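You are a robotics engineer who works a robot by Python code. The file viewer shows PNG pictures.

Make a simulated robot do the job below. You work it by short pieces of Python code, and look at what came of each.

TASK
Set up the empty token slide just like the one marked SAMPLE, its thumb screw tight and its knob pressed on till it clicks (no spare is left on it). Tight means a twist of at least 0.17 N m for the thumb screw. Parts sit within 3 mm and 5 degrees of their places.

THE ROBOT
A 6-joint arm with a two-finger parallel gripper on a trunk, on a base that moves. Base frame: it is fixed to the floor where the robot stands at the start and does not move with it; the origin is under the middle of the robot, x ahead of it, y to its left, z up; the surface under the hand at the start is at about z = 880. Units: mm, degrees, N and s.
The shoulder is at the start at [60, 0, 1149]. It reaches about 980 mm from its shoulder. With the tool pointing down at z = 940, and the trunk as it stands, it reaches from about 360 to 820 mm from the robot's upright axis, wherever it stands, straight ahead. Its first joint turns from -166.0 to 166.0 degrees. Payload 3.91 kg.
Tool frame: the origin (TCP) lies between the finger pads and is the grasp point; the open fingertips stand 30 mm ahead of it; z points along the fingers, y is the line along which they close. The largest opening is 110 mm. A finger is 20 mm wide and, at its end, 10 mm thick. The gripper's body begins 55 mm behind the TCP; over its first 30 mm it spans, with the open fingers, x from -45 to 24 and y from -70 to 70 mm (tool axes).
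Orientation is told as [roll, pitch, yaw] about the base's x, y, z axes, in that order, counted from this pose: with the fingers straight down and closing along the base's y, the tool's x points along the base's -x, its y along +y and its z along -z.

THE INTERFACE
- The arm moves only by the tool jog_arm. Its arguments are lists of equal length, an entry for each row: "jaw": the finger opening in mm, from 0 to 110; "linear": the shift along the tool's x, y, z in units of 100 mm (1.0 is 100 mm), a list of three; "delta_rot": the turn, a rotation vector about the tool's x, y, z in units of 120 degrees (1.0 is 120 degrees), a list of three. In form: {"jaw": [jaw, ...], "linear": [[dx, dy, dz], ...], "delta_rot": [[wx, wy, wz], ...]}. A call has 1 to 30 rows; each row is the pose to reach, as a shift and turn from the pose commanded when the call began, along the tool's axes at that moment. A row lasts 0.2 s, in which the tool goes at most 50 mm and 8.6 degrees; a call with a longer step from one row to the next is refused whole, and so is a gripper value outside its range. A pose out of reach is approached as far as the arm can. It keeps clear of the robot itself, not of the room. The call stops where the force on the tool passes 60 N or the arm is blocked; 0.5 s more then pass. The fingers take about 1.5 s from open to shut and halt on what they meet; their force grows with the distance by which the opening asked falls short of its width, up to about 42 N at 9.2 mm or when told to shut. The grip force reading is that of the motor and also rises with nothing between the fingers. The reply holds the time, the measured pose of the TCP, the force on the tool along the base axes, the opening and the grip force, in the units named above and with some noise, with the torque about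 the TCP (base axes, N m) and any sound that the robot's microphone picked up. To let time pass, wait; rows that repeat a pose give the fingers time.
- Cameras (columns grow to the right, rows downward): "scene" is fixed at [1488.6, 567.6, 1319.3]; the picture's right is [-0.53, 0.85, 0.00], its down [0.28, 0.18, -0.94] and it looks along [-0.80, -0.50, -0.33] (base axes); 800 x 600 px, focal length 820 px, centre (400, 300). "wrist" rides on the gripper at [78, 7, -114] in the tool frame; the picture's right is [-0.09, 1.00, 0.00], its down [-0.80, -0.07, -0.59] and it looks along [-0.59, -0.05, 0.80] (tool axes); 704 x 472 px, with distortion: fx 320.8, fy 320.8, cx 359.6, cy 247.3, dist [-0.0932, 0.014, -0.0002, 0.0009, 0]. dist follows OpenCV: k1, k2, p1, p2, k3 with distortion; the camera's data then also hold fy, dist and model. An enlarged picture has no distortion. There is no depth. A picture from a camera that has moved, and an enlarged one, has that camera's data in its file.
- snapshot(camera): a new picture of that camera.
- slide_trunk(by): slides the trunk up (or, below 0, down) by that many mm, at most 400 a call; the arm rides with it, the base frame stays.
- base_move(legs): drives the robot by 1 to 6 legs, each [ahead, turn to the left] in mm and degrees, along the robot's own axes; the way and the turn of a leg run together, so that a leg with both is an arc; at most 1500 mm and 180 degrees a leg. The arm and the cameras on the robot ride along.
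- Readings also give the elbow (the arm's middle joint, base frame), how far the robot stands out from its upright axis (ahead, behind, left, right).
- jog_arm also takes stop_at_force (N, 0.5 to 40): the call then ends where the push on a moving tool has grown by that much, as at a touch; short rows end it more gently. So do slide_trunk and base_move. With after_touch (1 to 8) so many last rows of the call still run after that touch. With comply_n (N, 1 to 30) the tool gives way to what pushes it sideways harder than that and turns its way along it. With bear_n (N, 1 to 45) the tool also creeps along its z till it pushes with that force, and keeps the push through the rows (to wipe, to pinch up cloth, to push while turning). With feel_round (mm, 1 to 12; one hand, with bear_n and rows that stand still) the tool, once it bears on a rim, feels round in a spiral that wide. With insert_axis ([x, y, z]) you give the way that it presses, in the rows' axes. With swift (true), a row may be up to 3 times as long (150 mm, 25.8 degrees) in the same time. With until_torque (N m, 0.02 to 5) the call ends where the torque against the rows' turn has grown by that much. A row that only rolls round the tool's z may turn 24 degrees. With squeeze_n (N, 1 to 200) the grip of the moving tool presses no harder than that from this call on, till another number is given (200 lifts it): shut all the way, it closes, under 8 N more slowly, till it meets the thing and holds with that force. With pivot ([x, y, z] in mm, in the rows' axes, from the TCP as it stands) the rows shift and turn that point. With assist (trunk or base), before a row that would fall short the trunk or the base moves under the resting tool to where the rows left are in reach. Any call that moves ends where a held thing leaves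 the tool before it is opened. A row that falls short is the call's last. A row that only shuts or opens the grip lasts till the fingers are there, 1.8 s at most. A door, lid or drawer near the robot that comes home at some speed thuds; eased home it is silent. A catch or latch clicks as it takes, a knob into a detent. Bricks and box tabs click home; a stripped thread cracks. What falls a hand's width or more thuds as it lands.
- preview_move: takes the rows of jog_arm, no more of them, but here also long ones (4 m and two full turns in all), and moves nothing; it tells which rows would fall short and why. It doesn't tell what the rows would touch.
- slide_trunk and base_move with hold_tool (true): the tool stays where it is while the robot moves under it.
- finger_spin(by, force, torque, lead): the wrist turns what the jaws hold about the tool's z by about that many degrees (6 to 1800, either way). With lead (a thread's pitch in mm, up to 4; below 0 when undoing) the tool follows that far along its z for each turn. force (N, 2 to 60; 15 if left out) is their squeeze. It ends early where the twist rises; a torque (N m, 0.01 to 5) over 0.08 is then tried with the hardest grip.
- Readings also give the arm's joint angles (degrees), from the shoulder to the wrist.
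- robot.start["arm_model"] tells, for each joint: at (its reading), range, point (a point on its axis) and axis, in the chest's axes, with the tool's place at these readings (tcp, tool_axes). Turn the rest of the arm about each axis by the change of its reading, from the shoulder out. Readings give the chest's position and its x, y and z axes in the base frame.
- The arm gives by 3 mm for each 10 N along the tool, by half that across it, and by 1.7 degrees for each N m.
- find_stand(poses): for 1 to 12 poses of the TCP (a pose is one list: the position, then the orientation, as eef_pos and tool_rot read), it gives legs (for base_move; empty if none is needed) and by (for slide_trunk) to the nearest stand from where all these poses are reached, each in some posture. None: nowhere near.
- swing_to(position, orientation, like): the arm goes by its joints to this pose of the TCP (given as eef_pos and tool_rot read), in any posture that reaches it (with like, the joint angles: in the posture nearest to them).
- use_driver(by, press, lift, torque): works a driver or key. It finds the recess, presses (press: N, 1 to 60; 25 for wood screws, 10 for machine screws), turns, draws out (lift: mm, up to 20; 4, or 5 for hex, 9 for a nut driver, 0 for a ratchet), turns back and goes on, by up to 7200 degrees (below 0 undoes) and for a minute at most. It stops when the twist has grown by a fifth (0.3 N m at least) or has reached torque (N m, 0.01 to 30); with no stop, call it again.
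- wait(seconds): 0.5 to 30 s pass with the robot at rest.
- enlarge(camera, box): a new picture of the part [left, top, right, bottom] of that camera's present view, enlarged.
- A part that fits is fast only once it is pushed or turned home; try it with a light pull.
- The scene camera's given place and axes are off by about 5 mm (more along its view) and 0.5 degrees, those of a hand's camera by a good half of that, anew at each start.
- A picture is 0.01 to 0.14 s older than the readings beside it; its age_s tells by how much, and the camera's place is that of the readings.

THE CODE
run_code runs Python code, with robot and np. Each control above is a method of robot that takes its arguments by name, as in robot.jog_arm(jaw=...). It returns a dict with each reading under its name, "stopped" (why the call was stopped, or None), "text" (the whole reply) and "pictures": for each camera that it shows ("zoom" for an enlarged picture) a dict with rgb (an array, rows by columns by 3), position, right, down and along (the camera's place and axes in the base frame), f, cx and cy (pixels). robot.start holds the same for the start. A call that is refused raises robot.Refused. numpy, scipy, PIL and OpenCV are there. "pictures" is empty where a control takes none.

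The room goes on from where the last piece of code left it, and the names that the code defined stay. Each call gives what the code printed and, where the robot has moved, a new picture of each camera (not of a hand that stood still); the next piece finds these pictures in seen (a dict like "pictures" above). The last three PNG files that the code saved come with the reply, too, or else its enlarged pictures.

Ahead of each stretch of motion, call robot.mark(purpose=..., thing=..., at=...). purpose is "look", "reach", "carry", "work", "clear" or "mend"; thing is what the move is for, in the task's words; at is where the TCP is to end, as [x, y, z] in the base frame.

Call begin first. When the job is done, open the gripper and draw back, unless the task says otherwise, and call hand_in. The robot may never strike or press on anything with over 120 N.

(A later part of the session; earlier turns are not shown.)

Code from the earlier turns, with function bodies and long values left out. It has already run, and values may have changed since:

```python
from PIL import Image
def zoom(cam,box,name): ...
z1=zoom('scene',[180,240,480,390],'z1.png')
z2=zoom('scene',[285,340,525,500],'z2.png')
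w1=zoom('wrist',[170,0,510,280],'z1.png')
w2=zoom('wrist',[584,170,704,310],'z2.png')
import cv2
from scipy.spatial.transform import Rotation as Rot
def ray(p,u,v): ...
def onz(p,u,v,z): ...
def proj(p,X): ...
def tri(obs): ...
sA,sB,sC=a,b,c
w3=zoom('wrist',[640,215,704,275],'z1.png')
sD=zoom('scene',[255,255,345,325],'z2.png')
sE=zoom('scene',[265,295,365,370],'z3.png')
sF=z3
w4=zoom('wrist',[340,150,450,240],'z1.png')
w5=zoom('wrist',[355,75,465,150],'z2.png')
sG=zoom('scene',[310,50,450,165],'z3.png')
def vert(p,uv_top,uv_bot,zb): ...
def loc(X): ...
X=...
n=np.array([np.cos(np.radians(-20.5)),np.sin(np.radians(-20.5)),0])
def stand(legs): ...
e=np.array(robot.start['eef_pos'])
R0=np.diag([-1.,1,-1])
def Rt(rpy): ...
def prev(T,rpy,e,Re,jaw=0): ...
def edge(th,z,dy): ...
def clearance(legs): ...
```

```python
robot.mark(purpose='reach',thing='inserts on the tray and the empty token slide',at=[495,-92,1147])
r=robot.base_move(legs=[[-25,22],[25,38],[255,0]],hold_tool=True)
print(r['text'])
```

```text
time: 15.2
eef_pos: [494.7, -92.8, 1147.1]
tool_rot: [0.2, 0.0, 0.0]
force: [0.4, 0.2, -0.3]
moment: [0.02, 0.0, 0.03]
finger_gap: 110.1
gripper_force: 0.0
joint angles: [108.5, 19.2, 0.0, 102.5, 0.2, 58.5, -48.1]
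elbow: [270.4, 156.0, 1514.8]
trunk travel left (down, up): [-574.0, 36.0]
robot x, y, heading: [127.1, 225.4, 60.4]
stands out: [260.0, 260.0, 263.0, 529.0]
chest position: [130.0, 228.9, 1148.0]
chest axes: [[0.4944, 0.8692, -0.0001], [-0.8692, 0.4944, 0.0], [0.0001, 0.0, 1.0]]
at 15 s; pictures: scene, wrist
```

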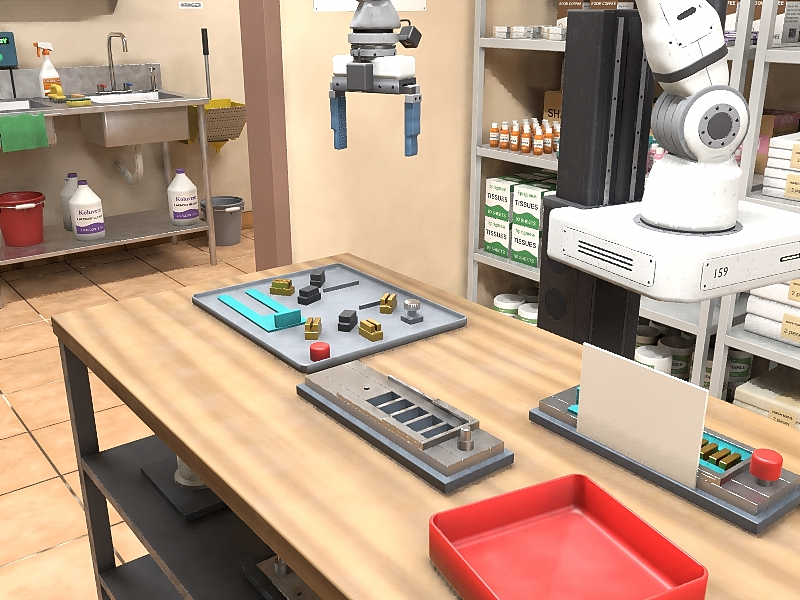

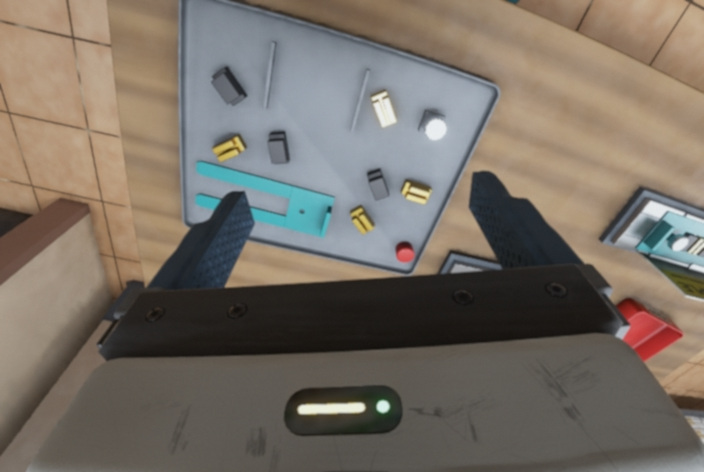

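```python
last=r
def rect(p,pts,z):
    P=np.array([onz(p,*q,z) for q in pts]);c=P.mean(0)
    a=(P[1]-P[0]+P[2]-P[3])/2;b=(P[3]-P[0]+P[2]-P[1])/2
    if np.linalg.norm(b)>np.linalg.norm(a):a,b=b,a
    return c,round(np.degrees(np.arctan2(a[1],a[0]))%180,1),round(np.linalg.norm(a),1),round(np.linalg.norm(b),1)
print('brassA',rect(w4,[(129,357),(185,446),(240,417),(185,338)],904))
print('blackA',rect(w4,[(217,174),(251,268),(323,246),(286,147)],904))
print('brassB',rect(w4,[(437,197),(540,228),(508,289),(407,256)],904))
print('brassC',rect(w5,[(130,187),(222,148),(270,292),(181,329)],904))
print('scene brassA',rect(sE,[(319,235),(421,236),(447,179),(344,177)],904))
print('scene blackA',rect(sE,[(588,168),(683,175),(731,124),(638,115)],904))
print('scene blackB',rect(sD,[(392,297),(467,315),(561,274),(487,258)],904))
print('scene brassB',rect(sF,[(266,340),(338,378),(408,360),(336,322)],904))
print('scene brassC',rect(sF,[(403,193),(478,198),(510,159),(435,153)],904))
print('h',vert(sD,(467,315),(467,364),895))
print('knob',onz(w1,459,431,903),'screw',onz(w5,506,346,915))

def pose(r=None):
    r=r or last
    return np.array(r['eef_pos'],float),Rt(r['tool_rot'])
def rows_from(P,Rs,p0,Re):
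    lin=[list(Re.T@(np.array(p)-p0)/100) for p in P]
    rot=[list(Rot.from_matrix(Re.T@R).as_rotvec(degrees=True)/120) for R in Rs]
    return lin,rot
cmd=[*pose(),110.]   # commanded position, axes, jaw
def send(P,Rs,J,**kw):
    global last
    lin,rot=rows_from(P,Rs,cmd[0],cmd[1])
    r=robot.jog_arm(jaw=[float(j) for j in J],linear=lin,delta_rot=rot,**kw);last=r
    if r['stopped'] or any(k in kw for k in('bear_n','comply_n')): cmd[0],cmd[1]=pose(r)
    else: cmd[0],cmd[1]=np.array(P[-1],float),Rs[-1]
    cmd[2]=J[-1]
    return r
def show(r=None):
    r=r or last
    print({k:r[k] for k in r if k in('time','stopped','eef_pos','tool_rot','force','moment','finger_gap','gripper_force','sound')})
    ex=[l for l in r['text'].split('\n') if l.split(':')[0] not in('time','eef_pos','tool_rot','force','moment','finger_gap','gripper_force','elbow','trunk travel left (down, up)','robot x, y, heading','stands out','chest position','chest axes')]
    print(ex)
def yaw_of(R): return Rot.from_matrix(R@R0).as_euler('xyz',degrees=True)
def plan(wps,rpy,jaw=None,v=40,w=8,rad=35,turn=(0,1),jw=(0,.8),nmin=3):
    W=[cmd[0]]+[np.array(x,float) for x in wps];pts=[W[0]]
    for a,b,c in zip(W,W[1:],W[2:]):
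        l1,l2=np.linalg.norm(b-a),np.linalg.norm(c-b)
        s=b+(a-b)/l1*min(rad,l1*.5);e_=b+(c-b)/l2*min(rad,l2*.5)
        pts+=[(1-t)**2*s+2*t*(1-t)*b+t*t*e_ for t in np.linspace(0,1,15)]
    pts=np.array(pts+[W[-1]]);S=np.r_[0,np.cumsum(np.linalg.norm(np.diff(pts,axis=0),axis=1))]
    e0=yaw_of(cmd[1]);e1=np.array([0,0,rpy] if np.isscalar(rpy) else rpy,float)
    if e0[2]>150:e0[2]-=360
    jaw=cmd[2] if jaw is None else jaw
    for N in range(nmin,61):
        t=np.linspace(0,1,401);vel=np.clip(np.minimum(t,1-t)/.25,0,1);vel=vel*vel*(3-2*vel)*.85+.15
        c=np.r_[0,np.cumsum(vel[1:])];c/=c[-1];tt=np.arange(N+1)/N;s=np.interp(tt,t,c)
        P=np.array([np.interp(s*S[-1],S,pts[:,i]) for i in range(3)]).T
        f=np.interp(np.clip((tt-turn[0])/(turn[1]-turn[0]),0,1),t,c)
        E=e0+(e1-e0)*f[:,None]
        if np.linalg.norm(np.diff(P,axis=0),axis=1).max()<=v and np.linalg.norm(np.diff(E,axis=0),axis=1).max()<=w:break
    J=[cmd[2] if x<=jw[0] else jaw for x in tt]
    return list(P[1:]),[Rt(x) for x in E[1:]],J[1:]
def go(wps,rpy,jaw=None,kw={},**k):
    P,Rs,J=plan(wps,rpy,jaw,**k)
    for i in range(0,len(P),30):
        r=send(P[i:i+30],Rs[i:i+30],J[i:i+30],**kw)
        if r['stopped']:break
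    show(r);return r
for i in range(3):
    q=robot.snapshot(camera='wrist');print(q.get('eef_pos'),q.get('tool_rot'),q['pictures']['wrist']['position'],q['pictures']['wrist']['along'].tolist())
print(q.keys())
```

```text
brassA (array([642.66, -99.71, 904.  ]), np.float64(24.5), np.float64(29.0), np.float64(15.8))
blackA (array([594.12, -75.79, 904.  ]), np.float64(15.5), np.float64(26.7), np.float64(17.6))
brassB (array([607.12, -27.56, 904.  ]), np.float64(66.4), np.float64(26.8), np.float64(17.0))
brassC (array([502.85, -64.38, 904.  ]), np.float64(17.6), np.float64(26.2), np.float64(17.2))
scene brassA (array([ 627.78, -114.34,  904.  ]), np.float64(28.6), np.float64(28.8), np.float64(18.3))
scene blackA (array([576.05, -90.64, 904.  ]), np.float64(17.0), np.float64(28.3), np.float64(17.9))
scene blackB (array([ 515.52, -208.6 ,  904.  ]), np.float64(179.0), np.float64(27.8), np.float64(17.9))
scene brassB (array([589.9 , -40.94, 904.  ]), np.float64(67.3), np.float64(27.7), np.float64(18.0))
scene brassC (array([481.34, -80.3 , 904.  ]), np.float64(17.7), np.float64(28.8), np.float64(17.9))
h 9.487500568825453
knob [698.26 -44.24 903.  ] screw [522.84 -11.11 915.  ]
None None [ 416.7  -84.3 1261.6] [0.592, -0.0493, -0.8044]
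None None [ 416.7  -84.3 1261.6] [0.592, -0.0493, -0.8044]
None None [ 416.7  -84.3 1261.6] [0.592, -0.0493, -0.8044]
dict_keys(['stopped', 'text', 'taken', 'pictures'])
at 15 s; pictures: none, as the robot has not moved
```

```python
robot.mark(purpose='reach',thing='brass insert',at=[607,-28,928])
go([[607,-28,1020],[607,-28,985]],-23,jaw=46,jw=(0,1),rad=60)
V={}
def shot(name,cam,box=None,f=None):
    if box is None: p=robot.snapshot(camera=cam)['pictures'][cam]
    else: p=robot.enlarge(camera=cam,box=[int(round(b)) for b in box])['pictures']['zoom']
    p=dict(p);p['cam']=cam;p['tcp'],p['R']=pose();p['gap']=last['finger_gap'];V[name]=p
    if f: Image.fromarray(p['rgb']).save(f)
    return p
def around(name,cam,X,w,f=None):
    p=robot.snapshot(camera=cam)['pictures'][cam];c=proj(p,X)[0];H_,W_=p['rgb'].shape[:2];h=w*H_/W_
    x0=np.clip(c[0]-w/2,0,W_-w);y0=np.clip(c[1]-h/2,0,H_-h)
    return shot(name,cam,[x0,y0,x0+w,y0+h],f)
around('a1','wrist',[607,-28,900],120,'z1.png')
around('a2','wrist',[620,-88,900],150,'z2.png')
around('a3','scene',[607,-28,935],134,'z3.png')
shot('a0','wrist');
```

```text
{'stopped': None, 'time': 16.9, 'eef_pos': [606.6, -25.9, 984.8], 'tool_rot': [-0.3, 0.0, -23.0], 'force': [-0.6, -0.4, -0.1], 'moment': [0.0, 0.02, -0.04], 'finger_gap': 45.5, 'gripper_force': 0.0}
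['joint angles: [94.8, 37.1, 0.0, 101.9, -0.5, 40.9, -11.1]', "joints allow a turn about the tool's z of: [180.0, -160.0]"]
at 17 s; pictures: scene, wrist, z1.png, z2.png, z3.png
```

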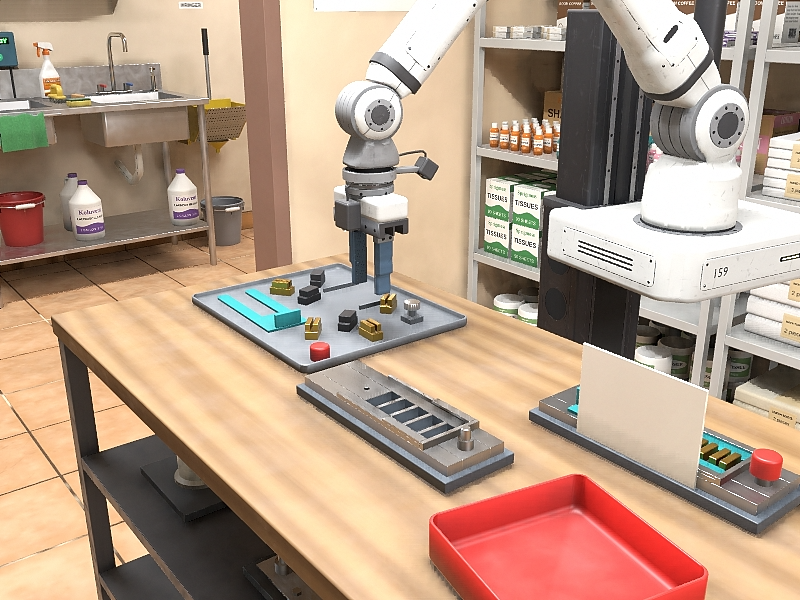

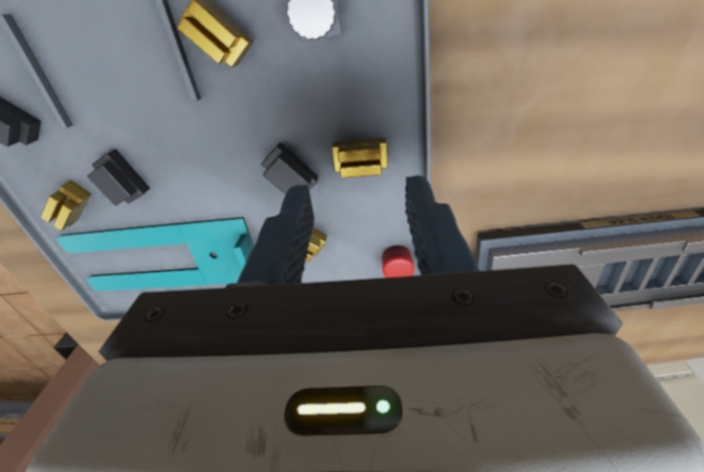

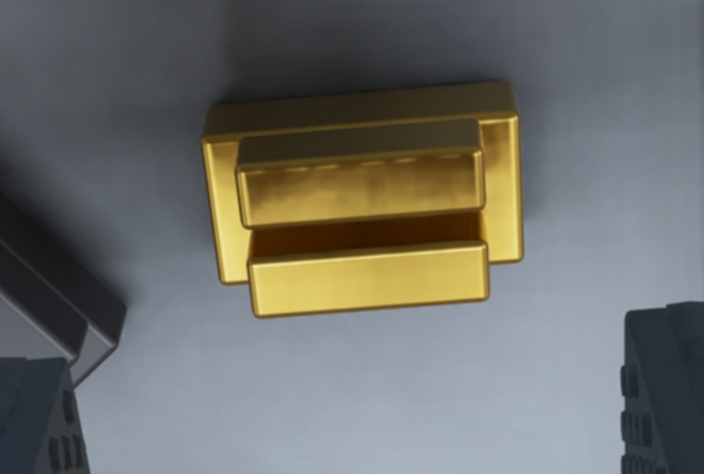

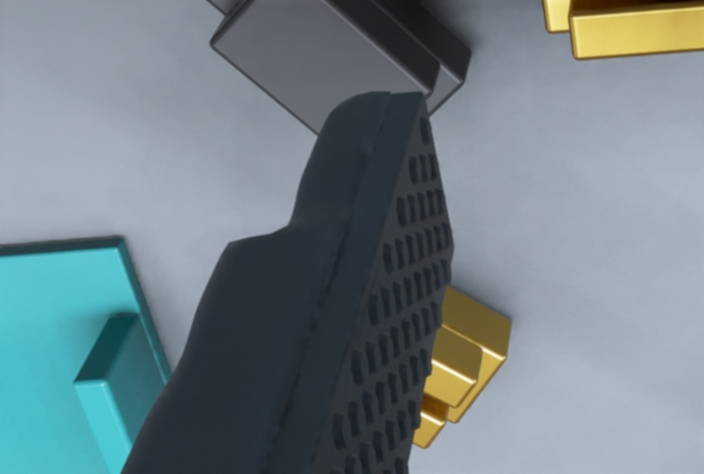

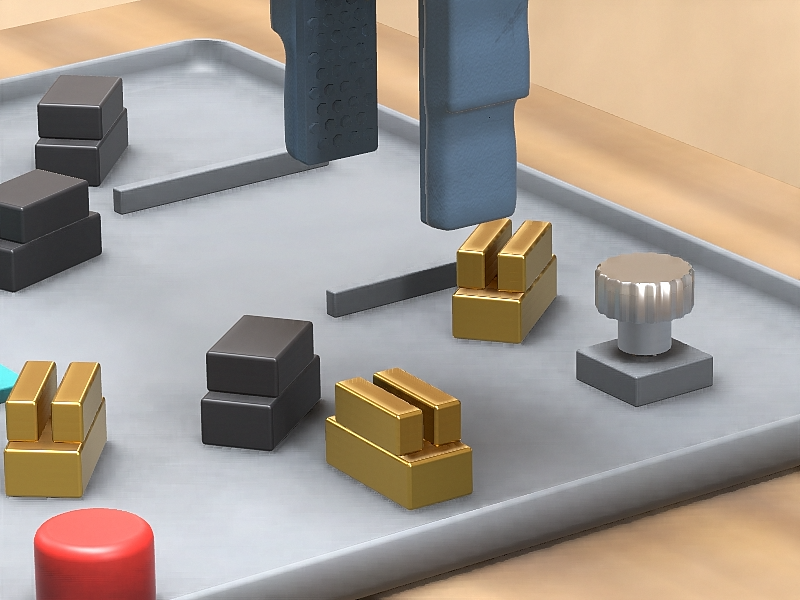

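```python
shot('a4','wrist',[165,0,345,110],'z1.png')
shot('a5','wrist',[35,140,265,300],'z2.png')
shot('a6','wrist',[465,190,704,330],'z3.png');
```

```text
at 17 s; pictures: z1.png, z2.png, z3.png
```

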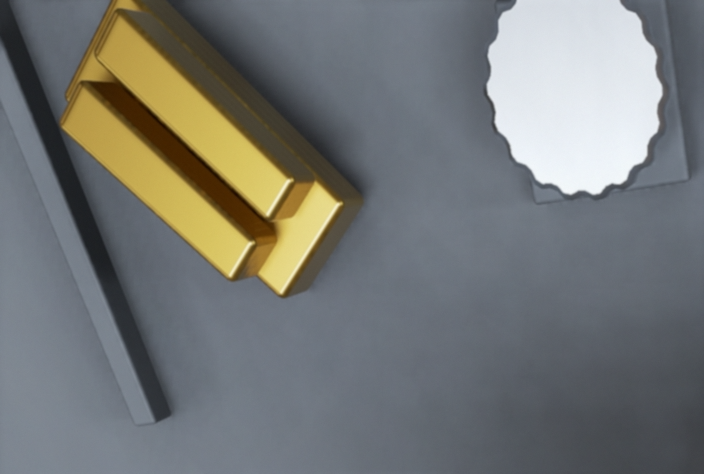

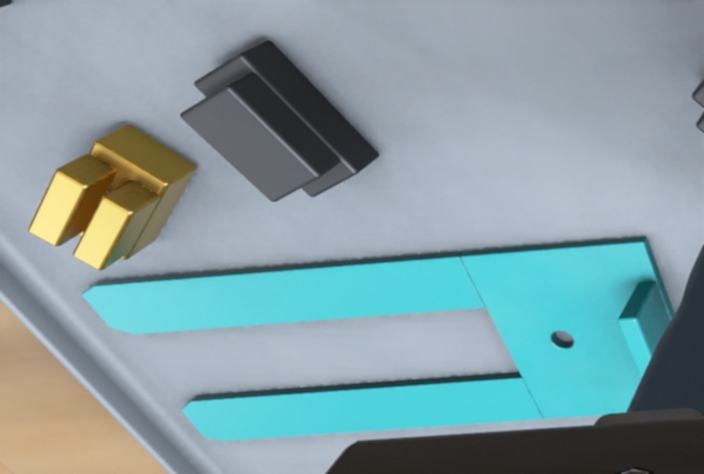

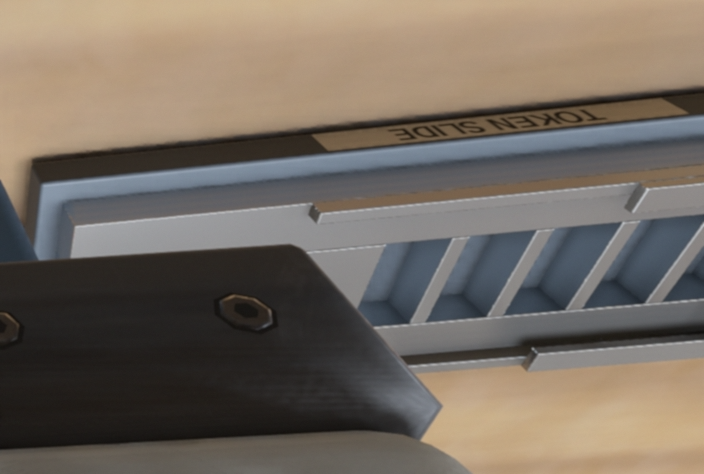

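```python
from scipy.optimize import least_squares
for nm,p in dict(z1=z1,z2=z2,sA=sA,sB=sB,sC=sC,sD=sD,sE=sE,sF=sF,sG=sG,w1=w1,w2=w2,w3=w3,w4=w4,w5=w5).items():
    p=dict(p);p['cam']='wrist' if nm[0]=='w' else 'scene';p['tcp'],p['R']=pose(robot.start);p['gap']=110.1;V[nm]=p
PR={}  # name:(prior,sigma)
def par(n,v,s): PR[n]=(v,s);X[n]=v
X={}
for i in range(3):
    par(f'wt{i}',0,3);par(f'wr{i}',0,.35);par(f'st{i}',0,[5,5,9][i]);par(f'sr{i}',0,.5)
for k,(v_,s_) in dict(zf=(883,4),L=(36,1),W=(18,1),h=(12,1),l=(28,1),ht=(21.5,1),fw=(10,.5),fo=(.3,.5),ft=(30,.5),
     Sx=(788,30),Sy=(90,30),Sa=(69.5,3),zt=(904,4),p0=(23.5,2),pp=(24.5,1),pw=(20,1),ph=(18.8,1),bh=(38.5,2),b0=(-74,3),b1=(187,4)).items():par(k,v_,s_)
def obj(n,x,y,a): par(n+'x',x,30);par(n+'y',y,30);par(n+'a',a,10)
obj('bA',643,-100,27);obj('bB',607,-28,67);obj('bC',503,-64,17.6);obj('kA',594,-76,16);obj('kB',535,-192,-1)
def camof(p,x):
    k=p['cam'][0];A=np.array([p['right'],p['down'],p['along']]).T
    q=dict(p);q['position']=np.array(p['position'])+A@[x[f'{k}t{i}'] for i in range(3)]
    A=A@Rot.from_rotvec(np.radians([x[f'{k}r{i}'] for i in range(3)])).as_matrix()
    q['right'],q['down'],q['along']=A.T;return q
def C(n): return camof(V[n],X)
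def place(x,n,a,b,z):
    t=np.radians(x[n+'a']);return np.array([x[n+'x']+a*np.cos(t)-b*np.sin(t),x[n+'y']+a*np.sin(t)+b*np.cos(t),z])
def insl(x,sx,sy,lv): return sx*(x['l'] if lv>=2 else x['L'])/2,sy*x['W']/2,[0,x['h'],x['ht'],x['h']][lv]
def ins(n,sx,sy,lv):
    def f(x,p):
        a,b,z=insl(x,sx,sy,lv);return place(x,n,a,b,x['zf']+z)
    return f
def fing(sx,sy): return lambda x,p:p['tcp']+p['R']@[sx*x['fw'],sy*(p['gap']/2+x['fo']),x['ft']]
def pock(i,end,sv): return lambda x,p:place(x,'S',x['p0']+i*x['pp']+end*x['pw'],sv*x['ph'],x['zt'])
def body(end,sv): return lambda x,p:place(x,'S',x['b1'] if end else x['b0'],sv*x['bh'],x['zt'])
hole=lambda x,p:place(x,'S',0,0,x['zt'])
OBS=[]
def ob(v,f,uv,s=2.5,tag=''): OBS.append((v,f,np.array(uv,float),s,tag))
def obi(v,n,lst,s=2.5):
    for sx,sy,lv,a,b in lst: ob(v,ins(n,sx,sy,lv),(a,b),s,f'{n}{sx,sy,lv}')
obi('a1','bB',[(-1,1,2,236,167),(1,1,2,484,148),(1,-1,2,490,300),(-1,-1,2,253,319),(-1,1,1,202,138),(1,1,1,519,113),(1,-1,1,524,262),(-1,-1,1,219,285),(-1,1,0,208,105),(1,1,0,512,81)])
obi('w4','bB',[(-1,1,2,436,196),(1,1,2,541,228),(1,-1,2,508,289),(-1,-1,2,406,257),(-1,1,1,415,168),(1,1,1,548,212),(-1,-1,1,385,232),(-1,1,0,410,151)])
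obi('sF','bB',[(-1,-1,2,266,339),(1,-1,2,339,378),(1,1,2,408,360),(-1,1,2,336,321),(-1,-1,0,258,429),(1,-1,0,351,481),(1,1,0,421,463),(1,-1,1,352,430),(1,1,1,421,410),(-1,-1,1,257,379)])
obi('sF','kA',[(1,-1,2,123,306),(1,1,2,203,313),(-1,1,2,243,271),(-1,-1,2,165,263),(1,-1,0,118,407),(1,1,0,198,415),(-1,1,0,251,357)])
obi('w4','kA',[(-1,-1,2,216,173),(1,-1,2,251,268),(1,1,2,323,246),(-1,1,2,286,147),(-1,1,0,276,94)])
obi('a2','kA',[(-1,-1,2,209,43),(1,1,2,440,66),(1,1,1,465,82),(1,1,0,471,52)])
obi('w5','bC',[(-1,-1,2,129,186),(-1,1,2,223,147),(1,1,2,271,292),(1,-1,2,180,329),(-1,1,0,203,93)])
obi('a4','bC',[(-1,-1,2,59,124),(-1,1,2,119,8),(1,1,2,295,179),(1,-1,2,232,282),(1,-1,1,282,298),(1,1,1,343,202),(1,1,0,364,197)])
obi('sF','bC',[(1,-1,2,403,193),(1,1,2,479,198),(-1,1,2,510,159),(-1,-1,2,435,153),(1,-1,0,398,288),(1,1,0,474,295),(-1,1,0,515,241)])
obi('sD','kB',[(1,-1,2,391,297),(1,1,2,467,315),(-1,1,2,562,274),(-1,-1,2,487,258),(1,-1,0,380,417),(1,1,0,455,435),(-1,1,0,580,378)])
obi('a5','kB',[(-1,-1,2,180,114),(1,-1,2,274,202),(1,1,2,319,176),(-1,1,2,229,86),(-1,1,0,267,38),(1,1,0,379,155)])
obi('sE','bA',[(1,-1,2,318,235),(1,1,2,421,236),(-1,1,2,447,179),(-1,-1,2,344,177),(1,-1,0,319,359),(1,1,0,421,362)])
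obi('w4','bA',[(-1,-1,2,128,357),(1,-1,2,185,447),(1,1,2,241,417),(-1,1,0,177,285)])
ob('a2',fing(1,-1),(422,92));ob('a2',fing(-1,-1),(454,250));ob('a1',fing(1,-1),(66,357));ob('a1',fing(1,1),(626,310))
ob('a3',fing(-1,-1),(306,165));ob('a3',fing(1,-1),(378,151));ob('a3',fing(-1,1),(421,222))
ob('sG',fing(-1,-1),(188,518));ob('sG',fing(1,-1),(228,509));ob('sG',fing(-1,1),(529,553))
for (i,e_,s_),uv in {(0,0,-1):(226,320),(0,0,1):(410,256),(0,1,-1):(298,364),(0,1,1):(486,299),(1,0,-1):(315,375),(1,0,1):(502,307),(1,1,-1):(393,422),(1,1,1):(581,354),(2,0,-1):(410,433),(2,0,1):(598,363),(2,1,-1):(490,483),(2,1,1):(680,411),(3,0,-1):(508,494),(3,0,1):(698,421),(3,1,-1):(593,545),(3,1,1):(783,470),(4,0,-1):(612,558)}.items(): ob('sB',pock(i,e_,s_),uv)
for (i,e_,s_),uv in {(0,0,1):(387,243),(0,1,1):(452,239),(1,0,1):(469,237),(1,1,1):(537,231),(2,0,1):(554,230),(2,1,1):(621,223),(3,0,1):(638,222),(0,1,-1):(410,323),(1,0,-1):(425,322),(1,1,-1):(489,316),(2,0,-1):(504,315),(2,1,-1):(567,310),(3,0,-1):(583,308),(3,1,-1):(646,303),(4,0,-1):(662,302)}.items(): ob('a6',pock(i,e_,s_),uv)
ob('sB',hole,(236,237));ob('sB',body(0,1),(168,35));ob('a6',body(0,1),(75,225));ob('z2',body(0,-1),(66,154));ob('sA',body(1,-1),(274,505));ob('sA',body(1,1),(678,332))
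def solve(free=None,views=None,quiet=False):
    keys=free or list(PR);O=[o for o in OBS if views is None or o[0] in views];vs=sorted({o[0] for o in O})
    def res(z):
        x=dict(X);x.update(zip(keys,z));cs={v:camof(V[v],x) for v in vs}
        return np.concatenate([(proj(cs[v],f(x,V[v]))[0]-uv)/s for v,f,uv,s,_ in O]+[[(x[k]-PR[k][0])/PR[k][1] for k in keys]])
    s=least_squares(res,[X[k] for k in keys],loss='soft_l1',f_scale=1.5,x_scale=[PR[k][1] for k in keys],max_nfev=30)
    X.update(zip(keys,s.x));sd=np.sqrt(np.diag(np.linalg.inv(s.jac.T@s.jac)))
    R=s.fun[:2*len(O)].reshape(-1,2)*np.array([o[3] for o in O])[:,None]
    if not quiet:
        print(' '.join(f'{k}={X[k]:.2f}±{d:.2f}' for k,d in zip(keys,sd)))
        for v in vs:
            m=np.array([o[0]==v for o in O]);print(v,m.sum(),'mean',R[m].mean(0),'rms',np.sqrt((R[m]**2).mean()).round(1),end=' | ')
        print([(o[0],o[4],o[2].tolist(),r_.round(1).tolist()) for o,r_ in zip(O,R) if np.abs(r_).max()>6])
solve()
```

```text
wt0=0.27±0.22 wr0=0.21±0.08 st0=4.61±2.63 sr0=-0.36±0.09 wt1=2.79±0.44 wr1=0.30±0.06 st1=0.97±1.76 sr1=-0.14±0.13 wt2=2.05±0.66 wr2=-0.33±0.13 st2=7.40±2.57 sr2=-0.05±0.09 zf=882.94±0.65 L=35.69±0.19 W=17.54±0.12 h=11.39±0.28 l=26.74±0.17 ht=21.37±0.18 fw=9.83±0.16 fo=1.04±0.14 ft=30.00±0.49 Sx=783.67±0.70 Sy=86.81±0.71 Sa=69.92±0.18 zt=904.74±0.68 p0=22.62±0.62 pp=24.03±0.11 pw=19.56±0.23 ph=18.26±0.12 bh=37.88±0.30 b0=-72.84±0.77 b1=183.50±0.84 bAx=645.40±0.42 bAy=-97.54±0.38 bAa=27.86±0.70 bBx=608.19±0.22 bBy=-25.97±0.18 bBa=66.98±0.29 bCx=504.53±0.38 bCy=-63.39±0.32 bCa=17.85±0.37 kAx=595.56±0.28 kAy=-74.02±0.27 kAa=16.30±0.51 kBx=538.18±0.49 kBy=-188.26±0.56 kBa=-1.71±0.65
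a1 12 mean [ 0.08 -0.07] rms 1.0 | a2 6 mean [-0.34  3.55] rms 7.5 | a3 3 mean [ 0.3  -1.67] rms 1.4 | a4 7 mean [-0.47  0.45] rms 1.3 | a5 6 mean [ 0.44 -0.15] rms 1.4 | a6 16 mean [-0.07  0.05] rms 1.0 | sA 2 mean [-0.01  0.2 ] rms 0.2 | sB 19 mean [0.04 0.01] rms 0.7 | sD 7 mean [-0.1  -0.49] rms 0.6 | sE 6 mean [ 0.17 -0.29] rms 1.2 | sF 24 mean [0.16 0.38] rms 0.9 | sG 3 mean [-2.73  0.77] rms 2.3 | w4 17 mean [-0.03  0.66] rms 2.8 | w5 5 mean [ 0.52 -0.22] rms 1.5 | z2 1 mean [-0.86 -1.08] rms 1.0 | [('a2', 'kA(1, 1, 2)', [440.0, 66.0], [-5.5, 24.9]), ('w4', 'bA(-1, -1, 2)', [128.0, 357.0], [-0.1, 15.0])]
at 17 s; pictures: none, as the robot has not moved
```

```python
OBS[:]=[o for o in OBS if (o[0],o[4]) not in [('a2','kA(1, 1, 2)'),('w4','bA(-1, -1, 2)')]]
solve(quiet=True)
cmd[0],cmd[1]=pose()
T=[X['bBx'],X['bBy'],927];print(T)
robot.mark(purpose='reach',thing='brass insert',at=T)
go([T],X['bBa']-90,jaw=38,jw=(0,1),v=18)
around('b1','wrist',[T[0],T[1],900],160,'z1.png')
around('b2','scene',[T[0],T[1],905],100,'z2.png');
```

```text
[np.float64(608.1964578709155), np.float64(-25.975557739250352), 927]
{'stopped': None, 'time': 18.3, 'eef_pos': [608.8, -26.9, 927.7], 'tool_rot': [0.4, 0.3, -23.0], 'force': [0.1, 0.3, -0.2], 'moment': [-0.01, 0.0, 0.01], 'finger_gap': 37.5, 'gripper_force': 0.0}
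['joint angles: [94.9, 43.5, 0.0, 101.6, 0.6, 35.2, -12.1]', "joints allow a turn about the tool's z of: [180.0, -160.0]"]
at 18 s; pictures: scene, wrist, z1.png, z2.png
```

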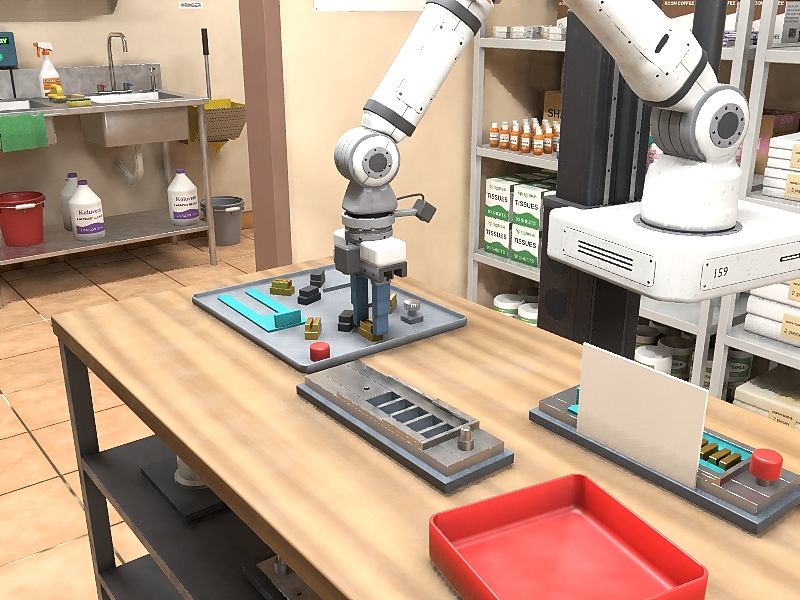

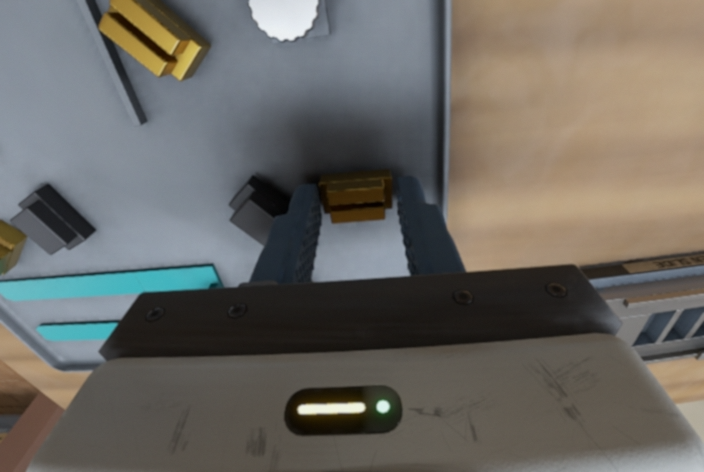

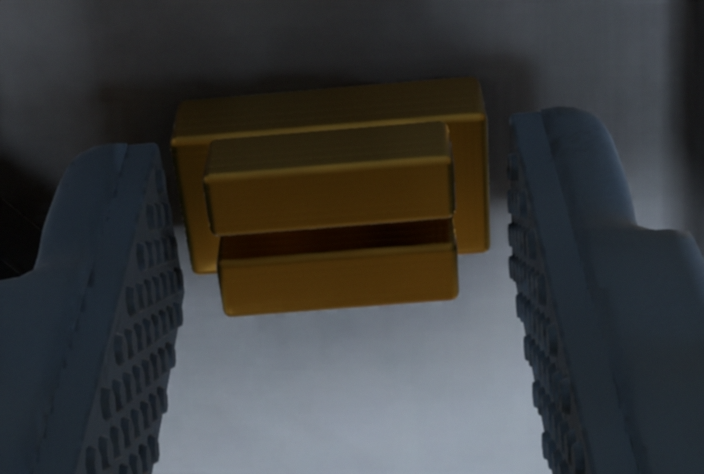

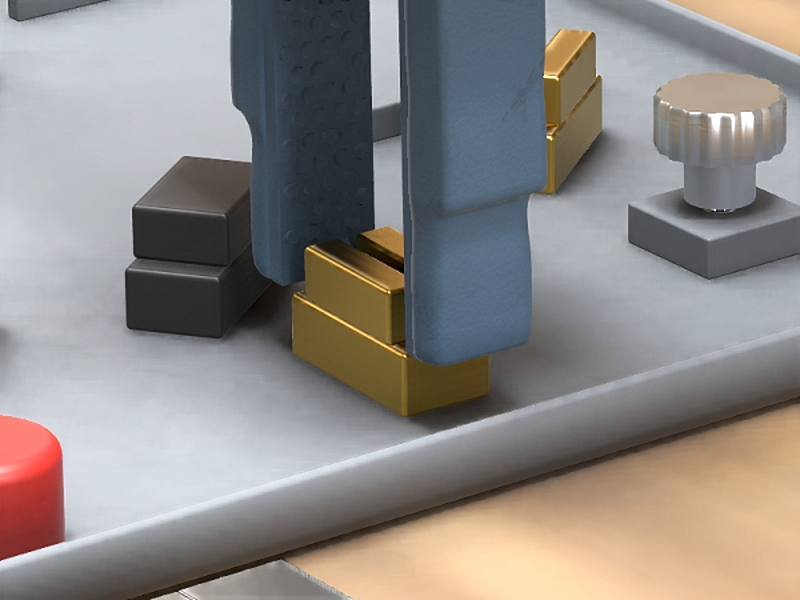

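```python
obi('b1','bB',[(-1,1,2,203,177),(1,1,2,453,158),(1,-1,2,459,298),(-1,-1,2,223,317),(-1,1,1,170,141),(1,1,1,487,116),(1,-1,1,490,251),(-1,-1,1,192,274),(-1,1,0,178,101),(1,1,0,479,77)])
ob('b1',fing(1,-1),(157,143));ob('b1',fing(1,1),(511,114));ob('b2',fing(-1,1),(406,353));ob('b2',fing(-1,-1),(283,287))
solve(quiet=True)
print({k:round(X[k],2) for k in('zf','zt','Sx','Sy','Sa','p0','pp','bBx','bBy')})
def relax(f=.5):
    p,R=pose();cmd[0]=cmd[0]+f*(p-cmd[0]);cmd[1]=Rot.from_rotvec(f*Rot.from_matrix(R@cmd[1].T).as_rotvec()).as_matrix()@cmd[1]
def grip(j,**kw):
    r=send([cmd[0]],[cmd[1]],[j],**kw);show(r);return r
def pc(i,z): return place(X,'S',X['p0']+i*X['pp']+X['pw']/2,0,z)
r=grip(0,squeeze_n=25)
relax(.6)
if 22<r['finger_gap']<30:
    T=pc(4,X['zt']+44.5+16)
    robot.mark(purpose='carry',thing='brass insert',at=list(pc(4,X['zt']+32.5)))
    go([[*cmd[0][:2],1000],[*T[:2],1000],T],X['Sa'],turn=(.15,.9))
    around('c1','wrist',T-[0,0,45],200,'z1.png')
    around('c2','scene',T-[0,0,48],100,'z2.png')
    shot('c3','wrist',[250,0,470,150],'z3.png')
```

```text
{'zf': np.float64(883.65), 'zt': np.float64(904.9), 'Sx': np.float64(782.02), 'Sy': np.float64(86.27), 'Sa': np.float64(70.13), 'p0': np.float64(22.68), 'pp': np.float64(23.96), 'bBx': np.float64(608.18), 'bBy': np.float64(-26.58)}
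{'stopped': None, 'time': 19.3, 'eef_pos': [608.2, -27.5, 927.3], 'tool_rot': [0.4, 0.3, -23.0], 'force': [-0.2, 0.5, 0.4], 'moment': [-0.03, -0.03, 0.01], 'finger_gap': 26.7, 'gripper_force': 22.1}
['mean force: [0.42, -0.07, 0.13]', 'joint angles: [94.9, 43.4, 0.0, 101.6, 0.6, 35.3, -12.0]', "joints allow a turn about the tool's z of: [180.0, -160.0]"]
{'stopped': None, 'time': 23.7, 'eef_pos': [826.3, 206.5, 966.5], 'tool_rot': [0.0, 0.0, 70.0], 'force': [-0.2, 0.2, -0.8], 'moment': [0.01, 0.0, -0.02], 'finger_gap': 26.6, 'gripper_force': 22.3}
['joint angles: [66.7, 54.1, 0.0, 71.0, 0.0, 54.9, -76.4]', "joints allow a turn about the tool's z of: [240.0, -90.0]"]
at 24 s; pictures: scene, wrist, z1.png, z2.png, z3.png
```

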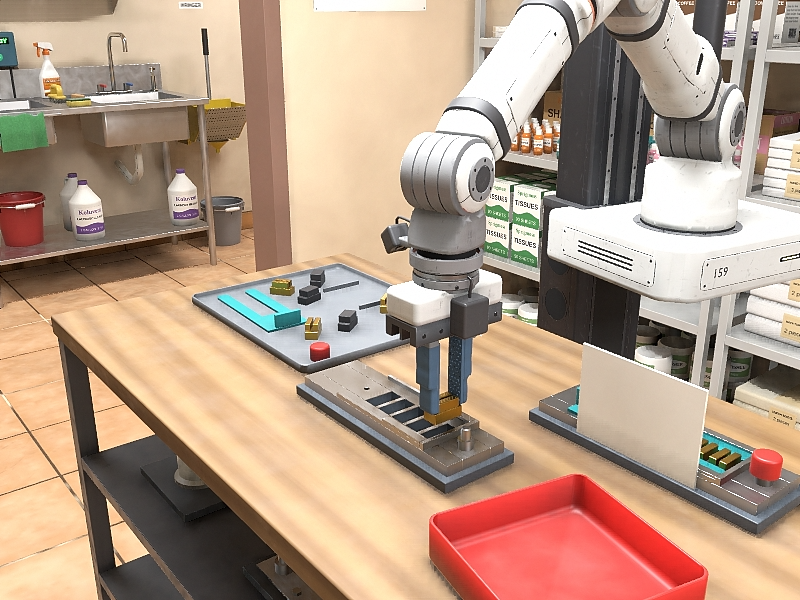

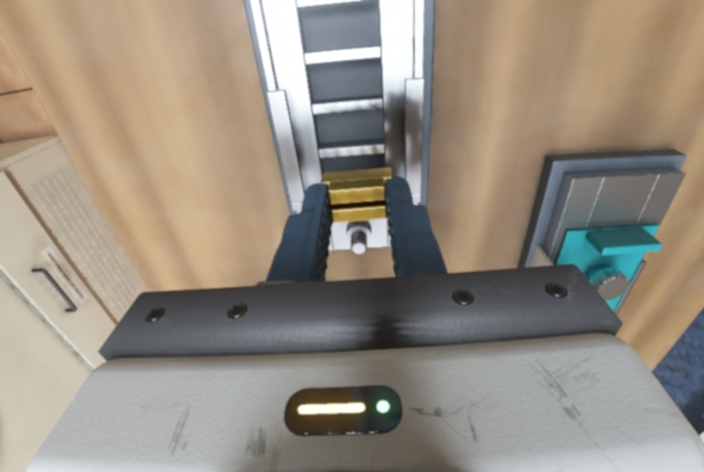

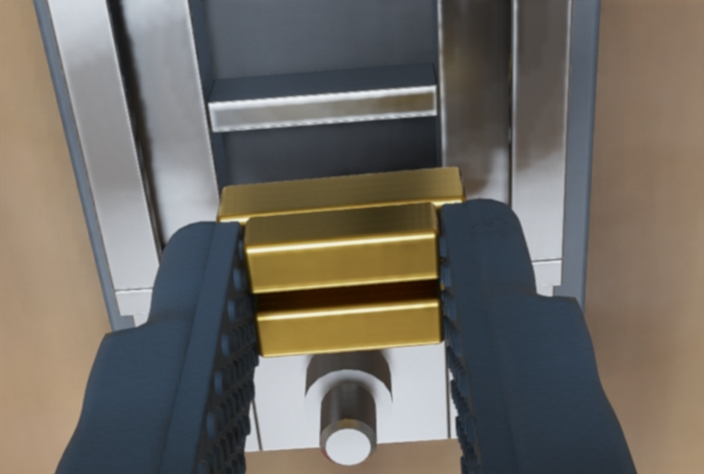

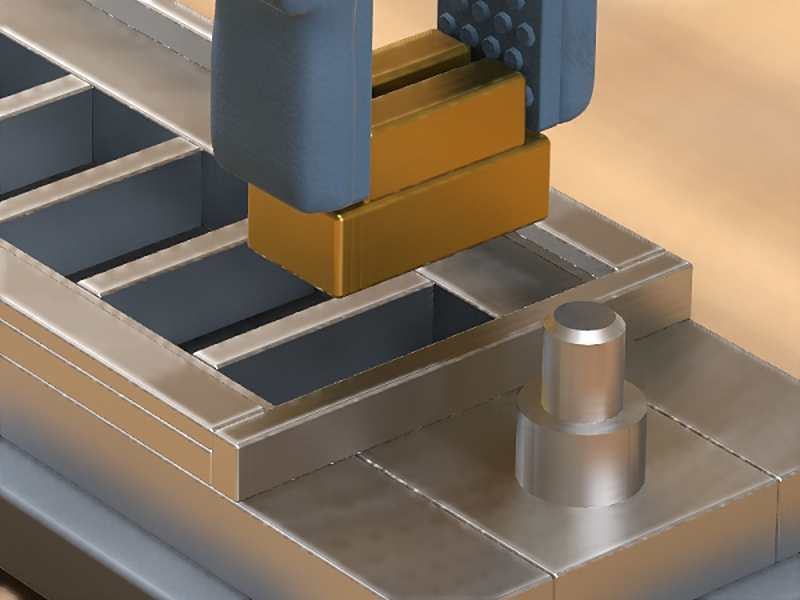

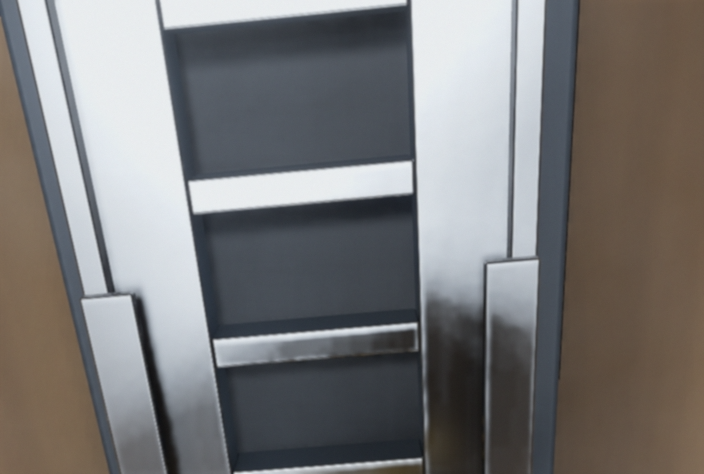

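```python
for v in ('w1','a1','b1','c1'):
    p=V[v];A=np.array([p['right'],p['down'],p['along']]).T
    print(v,p['R'].T@(p['position']-p['tcp']),Rot.from_matrix(p['R'].T@A).as_euler('xyz',degrees=True))
def held(n,sx,sy,lv):
    def f(x,p):
        a,b,z=insl(x,sx,sy,lv)
        return p['tcp']+p['R']@(np.array([x[n+'x'],x[n+'y'],x[n+'z']])+Rot.from_rotvec(np.radians([x[n+'r'],x[n+'p'],x[n+'w']])).apply([b,a,-z]))
    return f
def newheld(n):
    par(n+'x',0,2);par(n+'y',0,.5);par(n+'z',44,2);par(n+'p',0,1.5);par(n+'r',0,.5);par(n+'w',0,.5)
def obh(v,n,lst,s=2.5):
    for sx,sy,lv,a,b in lst: ob(v,held(n,sx,sy,lv),(a,b),s,f'{n}{sx,sy,lv}')
newheld('h1')
obh('c1','h1',[(-1,1,2,245,247),(1,1,2,438,232),(1,-1,2,443,342),(-1,-1,2,261,357),(-1,1,0,222,185),(1,1,0,459,166)])
obh('c2','h1',[(-1,1,0,249,249),(-1,-1,0,339,299),(1,-1,0,548,218),(-1,-1,1,340,216),(1,-1,1,550,139),(1,-1,2,525,74),(1,1,2,435,29)])
ob('c1',fing(1,-1),(239,222));ob('c1',fing(1,1),(440,205));ob('c2',fing(-1,-1),(369,201));ob('c2',fing(-1,1),(540,131))
def obp(v,d):
    for k,uv in d.items(): ob(v,pock(*k),uv,tag=str(k))
obp('c3',{(1,0,-1):(164,30),(1,0,1):(407,5),(1,1,-1):(189,181),(1,1,1):(413,160),(2,0,-1):(194,215),(2,0,1):(414,194),(2,1,-1):(213,339),(2,1,1):(418,322),(3,0,-1):(217,368),(3,0,1):(419,351),(3,1,1):(423,458)})
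obp('c1',{(3,1,-1):(208,102),(3,1,1):(437,85),(4,0,-1):(213,133),(4,0,1):(438,115)})
obp('c2',{(3,1,-1):(192,354),(4,0,-1):(215,368),(4,0,1):(435,281),(3,0,-1):(99,296),(2,1,-1):(77,283),(3,0,1):(202,149),(2,0,1):(92,86)})
par('pu',168,4);par('pz',22,2)
post=lambda x,p:place(x,'S',x['pu'],0,x['zt']+x['pz'])
ob('c1',post,(348,444));ob('c2',post,(585,316));ob('sA',post,(408,230))
solve()
def sl(P):
    t=np.radians(X['Sa']);d=np.array(P)-[X['Sx'],X['Sy'],X['zt']]
    return np.array([d[0]*np.cos(t)+d[1]*np.sin(t),-d[0]*np.sin(t)+d[1]*np.cos(t),d[2]])
p=V['c1'];B=p['tcp']+p['R']@[X['h1x'],X['h1y'],X['h1z']];print(sl(B),sl(pc(4,X['zt'])),cmd)
```

```text
w1 [  78.6    7.5 -114.7] [-36.51   0.04  94.99]
a1 [  78.54    6.81 -113.74] [-36.5   -0.02  95.12]
b1 [  78.72    6.73 -112.05] [-36.57   0.05  95.05]
c1 [  77.93    7.39 -113.6 ] [-36.43  -0.08  94.99]
wt0=0.38±0.18 wr0=0.22±0.05 st0=-1.85±1.00 sr0=-0.45±0.06 wt1=2.91±0.37 wr1=0.17±0.05 st1=-1.01±1.26 sr1=0.15±0.05 wt2=3.11±0.47 wr2=-0.08±0.05 st2=11.91±1.85 sr2=0.03±0.08 zf=883.47±0.58 L=35.48±0.16 W=17.37±0.10 h=11.29±0.21 l=26.49±0.16 ht=21.35±0.15 fw=9.67±0.17 fo=0.91±0.11 ft=30.21±0.50 Sx=783.51±0.30 Sy=84.76±0.56 Sa=69.69±0.10 zt=905.53±0.56 p0=22.47±0.60 pp=23.91±0.07 pw=19.38±0.14 ph=18.22±0.08 bh=37.78±0.28 b0=-72.29±0.74 b1=182.53±0.72 bAx=645.23±0.39 bAy=-98.01±0.34 bAa=27.96±0.71 bBx=608.26±0.16 bBy=-26.62±0.14 bBa=66.78±0.23 bCx=505.12±0.23 bCy=-63.08±0.21 bCa=17.77±0.40 kAx=595.63±0.25 kAy=-74.29±0.23 kAa=16.04±0.53 kBx=538.15±0.33 kBy=-187.32±0.38 kBa=-2.06±0.65 h1x=-0.12±0.25 h1y=0.38±0.18 h1z=43.98±0.57 h1p=-0.42±0.61 h1r=0.34±0.34 h1w=-0.17±0.32 pu=166.55±0.69 pz=22.01±0.27
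a1 12 mean [-2.97  0.48] rms 2.9 | a2 5 mean [-0.01 -0.51] rms 2.5 | a3 3 mean [2.84 0.89] rms 2.2 | a4 7 mean [-1.84  1.02] rms 2.0 | a5 6 mean [-0.03  1.04] rms 1.6 | a6 16 mean [-0.68  1.2 ] rms 1.4 | b1 12 mean [ 3.  -0.2] rms 3.0 | b2 2 mean [-2.94 -6.95] rms 5.4 | c1 13 mean [-0.53 -0.83] rms 1.9 | c2 17 mean [12.49  7.18] rms 31.1 | c3 11 mean [ 0.06 -0.09] rms 0.6 | sA 3 mean [-0.14  0.11] rms 0.4 | sB 19 mean [-0.07 -0.24] rms 0.8 | sD 7 mean [ 0.46 -0.5 ] rms 0.7 | sE 6 mean [-0.45  0.12] rms 1.3 | sF 24 mean [0.03 0.5 ] rms 1.0 | sG 3 mean [-3.01 -0.48] rms 2.3 | w4 16 mean [ 0.72 -0.87] rms 1.4 | w5 5 mean [3.   0.13] rms 2.5 | z2 1 mean [-0.74 -1.02] rms 0.9 | [('b2', '', [283.0, 287.0], [-3.8, -8.1]), ('c2', '', [369.0, 201.0], [-6.1, -4.3]), ('c2', '', [540.0, 131.0], [-6.5, 0.4]), ('c2', '(3, 0, 1)', [202.0, 149.0], [112.7, 65.1]), ('c2', '(2, 0, 1)', [92.0, 86.0], [109.2, 62.6])]
[129.14   2.51  16.99] [127.8   0.    0. ] [array([825.62, 206.9 , 965.4 ]), array([[-0.34, -0.94,  0.  ],
       [-0.94,  0.34,  0.  ],
       [ 0.  ,  0.  , -1.  ]]), 0]
at 24 s; pictures: none, as the robot has not moved
```

```python
OBS[:]=[o for o in OBS if (o[0],o[4]) not in [('c2','(3, 0, 1)'),('c2','(2, 0, 1)')] and not(o[0]=='b2' and o[2][0]==283)]
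obp('c2',{(2,0,1):(202,149),(1,0,1):(92,86)})
MT=np.array([78.3,7.1,-113.8]);MR=Rot.from_euler('xyz',[-36.5,0,95.04],degrees=True).as_matrix()
def toolof(p):
    A=np.array([p['right'],p['down'],p['along']]).T;R=Rot.from_matrix(A@MR.T).as_matrix();return np.array(p['position'])-R@MT,R
def now(): return toolof(robot.snapshot(camera='wrist')['pictures']['wrist'])
ST={'w':'w1','a':'a1','b':'b1','c':'c1'}
for k,p in V.items():
    s=k[0] if k[0] in 'abc' else 'w';p['st']=s;p['tcp0'],p['R']=toolof(V[ST[s]]);p['tcp']=p['tcp0']
def station(s,sig=.3):
    for i in range(3): par(f'o{s}{i}',0,sig)
for s in ST: station(s)
def shot(name,cam,box=None,f=None):
    if box is None: p=robot.snapshot(camera=cam)['pictures'][cam]
    else: p=robot.enlarge(camera=cam,box=[int(round(b)) for b in box])['pictures']['zoom']
    p=dict(p);p['cam']=cam;p['tcp'],p['R']=now();p['gap']=last['finger_gap'];p['st']=name[:-1];V[name]=p
    if f: Image.fromarray(p['rgb']).save(f)
    return p
def camof(p,x):
    k=p['cam'][0];A=np.array([p['right'],p['down'],p['along']]).T
    o=np.array([x.get(f"o{p['st']}{i}",0) for i in range(3)])
    q=dict(p);q['position']=np.array(p['position'])+A@[x[f'{k}t{i}'] for i in range(3)]+(o if k=='w' else 0);q['tcp']=p['tcp']+o
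    A=A@Rot.from_rotvec(np.radians([x[f'{k}r{i}'] for i in range(3)])).as_matrix()
    q['right'],q['down'],q['along']=A.T;return q
def solve(free=None,views=None,quiet=False):
    keys=free or list(PR);O=[o for o in OBS if views is None or o[0] in views];vs=sorted({o[0] for o in O})
    def res(z):
        x=dict(X);x.update(zip(keys,z));cs={v:camof(V[v],x) for v in vs}
        return np.concatenate([(proj(cs[v],f(x,cs[v]))[0]-uv)/s for v,f,uv,s,_ in O]+[[(x[k]-PR[k][0])/PR[k][1] for k in keys]])
    s=least_squares(res,[X[k] for k in keys],loss='soft_l1',f_scale=1.5,x_scale=[PR[k][1] for k in keys],max_nfev=20,ftol=1e-5)
    X.update(zip(keys,map(float,s.x)));sd=np.sqrt(np.diag(np.linalg.inv(s.jac.T@s.jac)))
    R=s.fun[:2*len(O)].reshape(-1,2)*np.array([o[3] for o in O])[:,None]
    if not quiet:
        print(' '.join(f'{k}={X[k]:.2f}±{d:.2f}' for k,d in zip(keys,sd)))
        for v in vs:
            m=np.array([o[0]==v for o in O]);print(v,m.sum(),'mean',R[m].mean(0),'rms',np.sqrt((R[m]**2).mean()).round(1),end=' | ')
    print([(o[0],o[4],o[2].tolist(),r_.round(1).tolist()) for o,r_ in zip(O,R) if np.abs(r_).max()>6])
solve()
p=C('c1');B=p['tcp']+p['R']@[X['h1x'],X['h1y'],X['h1z']];print(sl(B),sl(pc(4,X['zt'])),V['c1']['tcp'],yaw_of(p['R']))
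```

```text
wt0=0.36±0.23 wr0=0.23±0.09 st0=-2.86±1.34 sr0=-0.44±0.07 wt1=2.61±0.41 wr1=0.06±0.07 st1=-1.14±1.37 sr1=0.20±0.07 wt2=2.40±0.51 wr2=-0.05±0.07 st2=8.60±2.05 sr2=0.14±0.08 zf=883.39±0.58 L=35.60±0.14 W=17.44±0.10 h=11.34±0.21 l=26.60±0.14 ht=21.43±0.15 fw=9.77±0.12 fo=0.98±0.10 ft=30.02±0.47 Sx=783.28±0.37 Sy=83.93±0.62 Sa=69.58±0.11 zt=905.05±0.57 p0=22.64±0.60 pp=24.03±0.07 pw=19.38±0.14 ph=18.31±0.08 bh=37.88±0.28 b0=-72.58±0.74 b1=183.44±0.75 bAx=644.66±0.42 bAy=-98.87±0.42 bAa=27.73±0.72 bBx=607.75±0.24 bBy=-27.15±0.24 bBa=66.65±0.21 bCx=504.21±0.33 bCy=-63.77±0.33 bCa=17.46±0.36 kAx=594.89±0.31 kAy=-75.09±0.32 kAa=15.67±0.50 kBx=537.01±0.43 kBy=-188.61±0.52 kBa=-2.16±0.64 h1x=0.48±0.23 h1y=-0.04±0.17 h1z=43.94±0.54 h1p=-0.42±0.60 h1r=0.29±0.34 h1w=-0.09±0.31 pu=167.39±0.72 pz=22.08±0.28 ow0=-0.16±0.28 ow1=0.28±0.32 ow2=-0.13±0.29 oa0=0.05±0.20 oa1=-0.85±0.23 oa2=0.17±0.24 ob0=0.08±0.22 ob1=0.01±0.23 ob2=0.14±0.27 oc0=0.03±0.29 oc1=0.18±0.31 oc2=-0.20±0.28
a1 12 mean [-0.07 -0.12] rms 0.8 | a2 5 mean [ 0.3  -0.04] rms 1.1 | a3 3 mean [-0.01 -0.1 ] rms 0.6 | a4 7 mean [-0.42  0.35] rms 1.3 | a5 6 mean [0.27 0.26] rms 1.4 | a6 16 mean [-0.1   0.08] rms 1.0 | b1 12 mean [-0.03  0.14] rms 0.8 | b2 1 mean [-0.66  1.93] rms 1.4 | c1 13 mean [ 0.12 -0.12] rms 1.1 | c2 17 mean [ 0.13 -0.2 ] rms 1.2 | c3 11 mean [0.11 0.01] rms 0.5 | sA 3 mean [-0.21  0.09] rms 0.5 | sB 19 mean [-0.12  0.06] rms 0.8 | sD 7 mean [ 0.09 -0.45] rms 0.6 | sE 6 mean [0.11 0.27] rms 1.3 | sF 24 mean [0.09 0.16] rms 0.9 | sG 3 mean [-0.87 -0.58] rms 0.9 | w4 16 mean [-0.18 -0.07] rms 1.0 | w5 5 mean [ 0.77 -0.1 ] rms 1.5 | z2 1 mean [-0.53 -0.6 ] rms 0.6 | []
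[129.74   2.61  17.01] [128.46  -0.     0.  ] [826.17 206.79 966.2 ] [-0.07  0.08 70.05]
at 24 s; pictures: none, as the robot has not moved
```

```python
def UV():
    t=np.radians(X['Sa']);return np.array([np.cos(t),np.sin(t),0]),np.array([-np.sin(t),np.cos(t),0]),np.array([0,0,1.])
def step(d,rot=(0,0,0),n=3,jaw=None,**kw):
    fs=np.arange(1,n+1)/n;d=np.array(d,float)
    r=send([cmd[0]+d*f for f in fs],[Rot.from_rotvec(np.radians(rot)*f).as_matrix()@cmd[1] for f in fs],[cmd[2] if jaw is None else jaw]*n,**kw);show(r);return r
def sv(a,b,c):
    u,v,k=UV();return a*u+b*v+c*k
step(sv(-1.3,-2.6,-14),(0,0,-.45),n=3)
T=pc(4,X['zt'])
around('d1','wrist',T+sv(-18,0,0),200,'z1.png')
around('d2','scene',T+[0,0,5],100,'z2.png')
def overlay(v,segs,f):
    p=C(v);im=p['rgb'].copy()
    for a,b in segs:
        q=proj(p,[a(X,p),b(X,p)]);cv2.line(im,tuple(np.round(q[0]*16).astype(int).tolist()),tuple(np.round(q[1]*16).astype(int).tolist()),(255,0,255),1,cv2.LINE_AA,4)
    Image.fromarray(im).save(f)
p=C('d1');print(sl(p['tcp']+p['R']@[X['h1x'],X['h1y'],X['h1z']]),yaw_of(p['R']))
```

```text
{'stopped': None, 'time': 24.7, 'eef_pos': [827.1, 204.5, 951.8], 'tool_rot': [-0.1, -0.1, 69.5], 'force': [-0.1, -0.5, -1.4], 'moment': [0.01, -0.01, 0.02], 'finger_gap': 26.6, 'gripper_force': 22.4}
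['joint angles: [66.9, 55.5, 0.0, 70.5, 0.0, 54.0, -76.0]', "joints allow a turn about the tool's z of: [240.0, -90.0]"]
[129.95   0.31   2.84] [-0.08 -0.02 69.45]
at 25 s; pictures: scene, wrist, z1.png, z2.png
```

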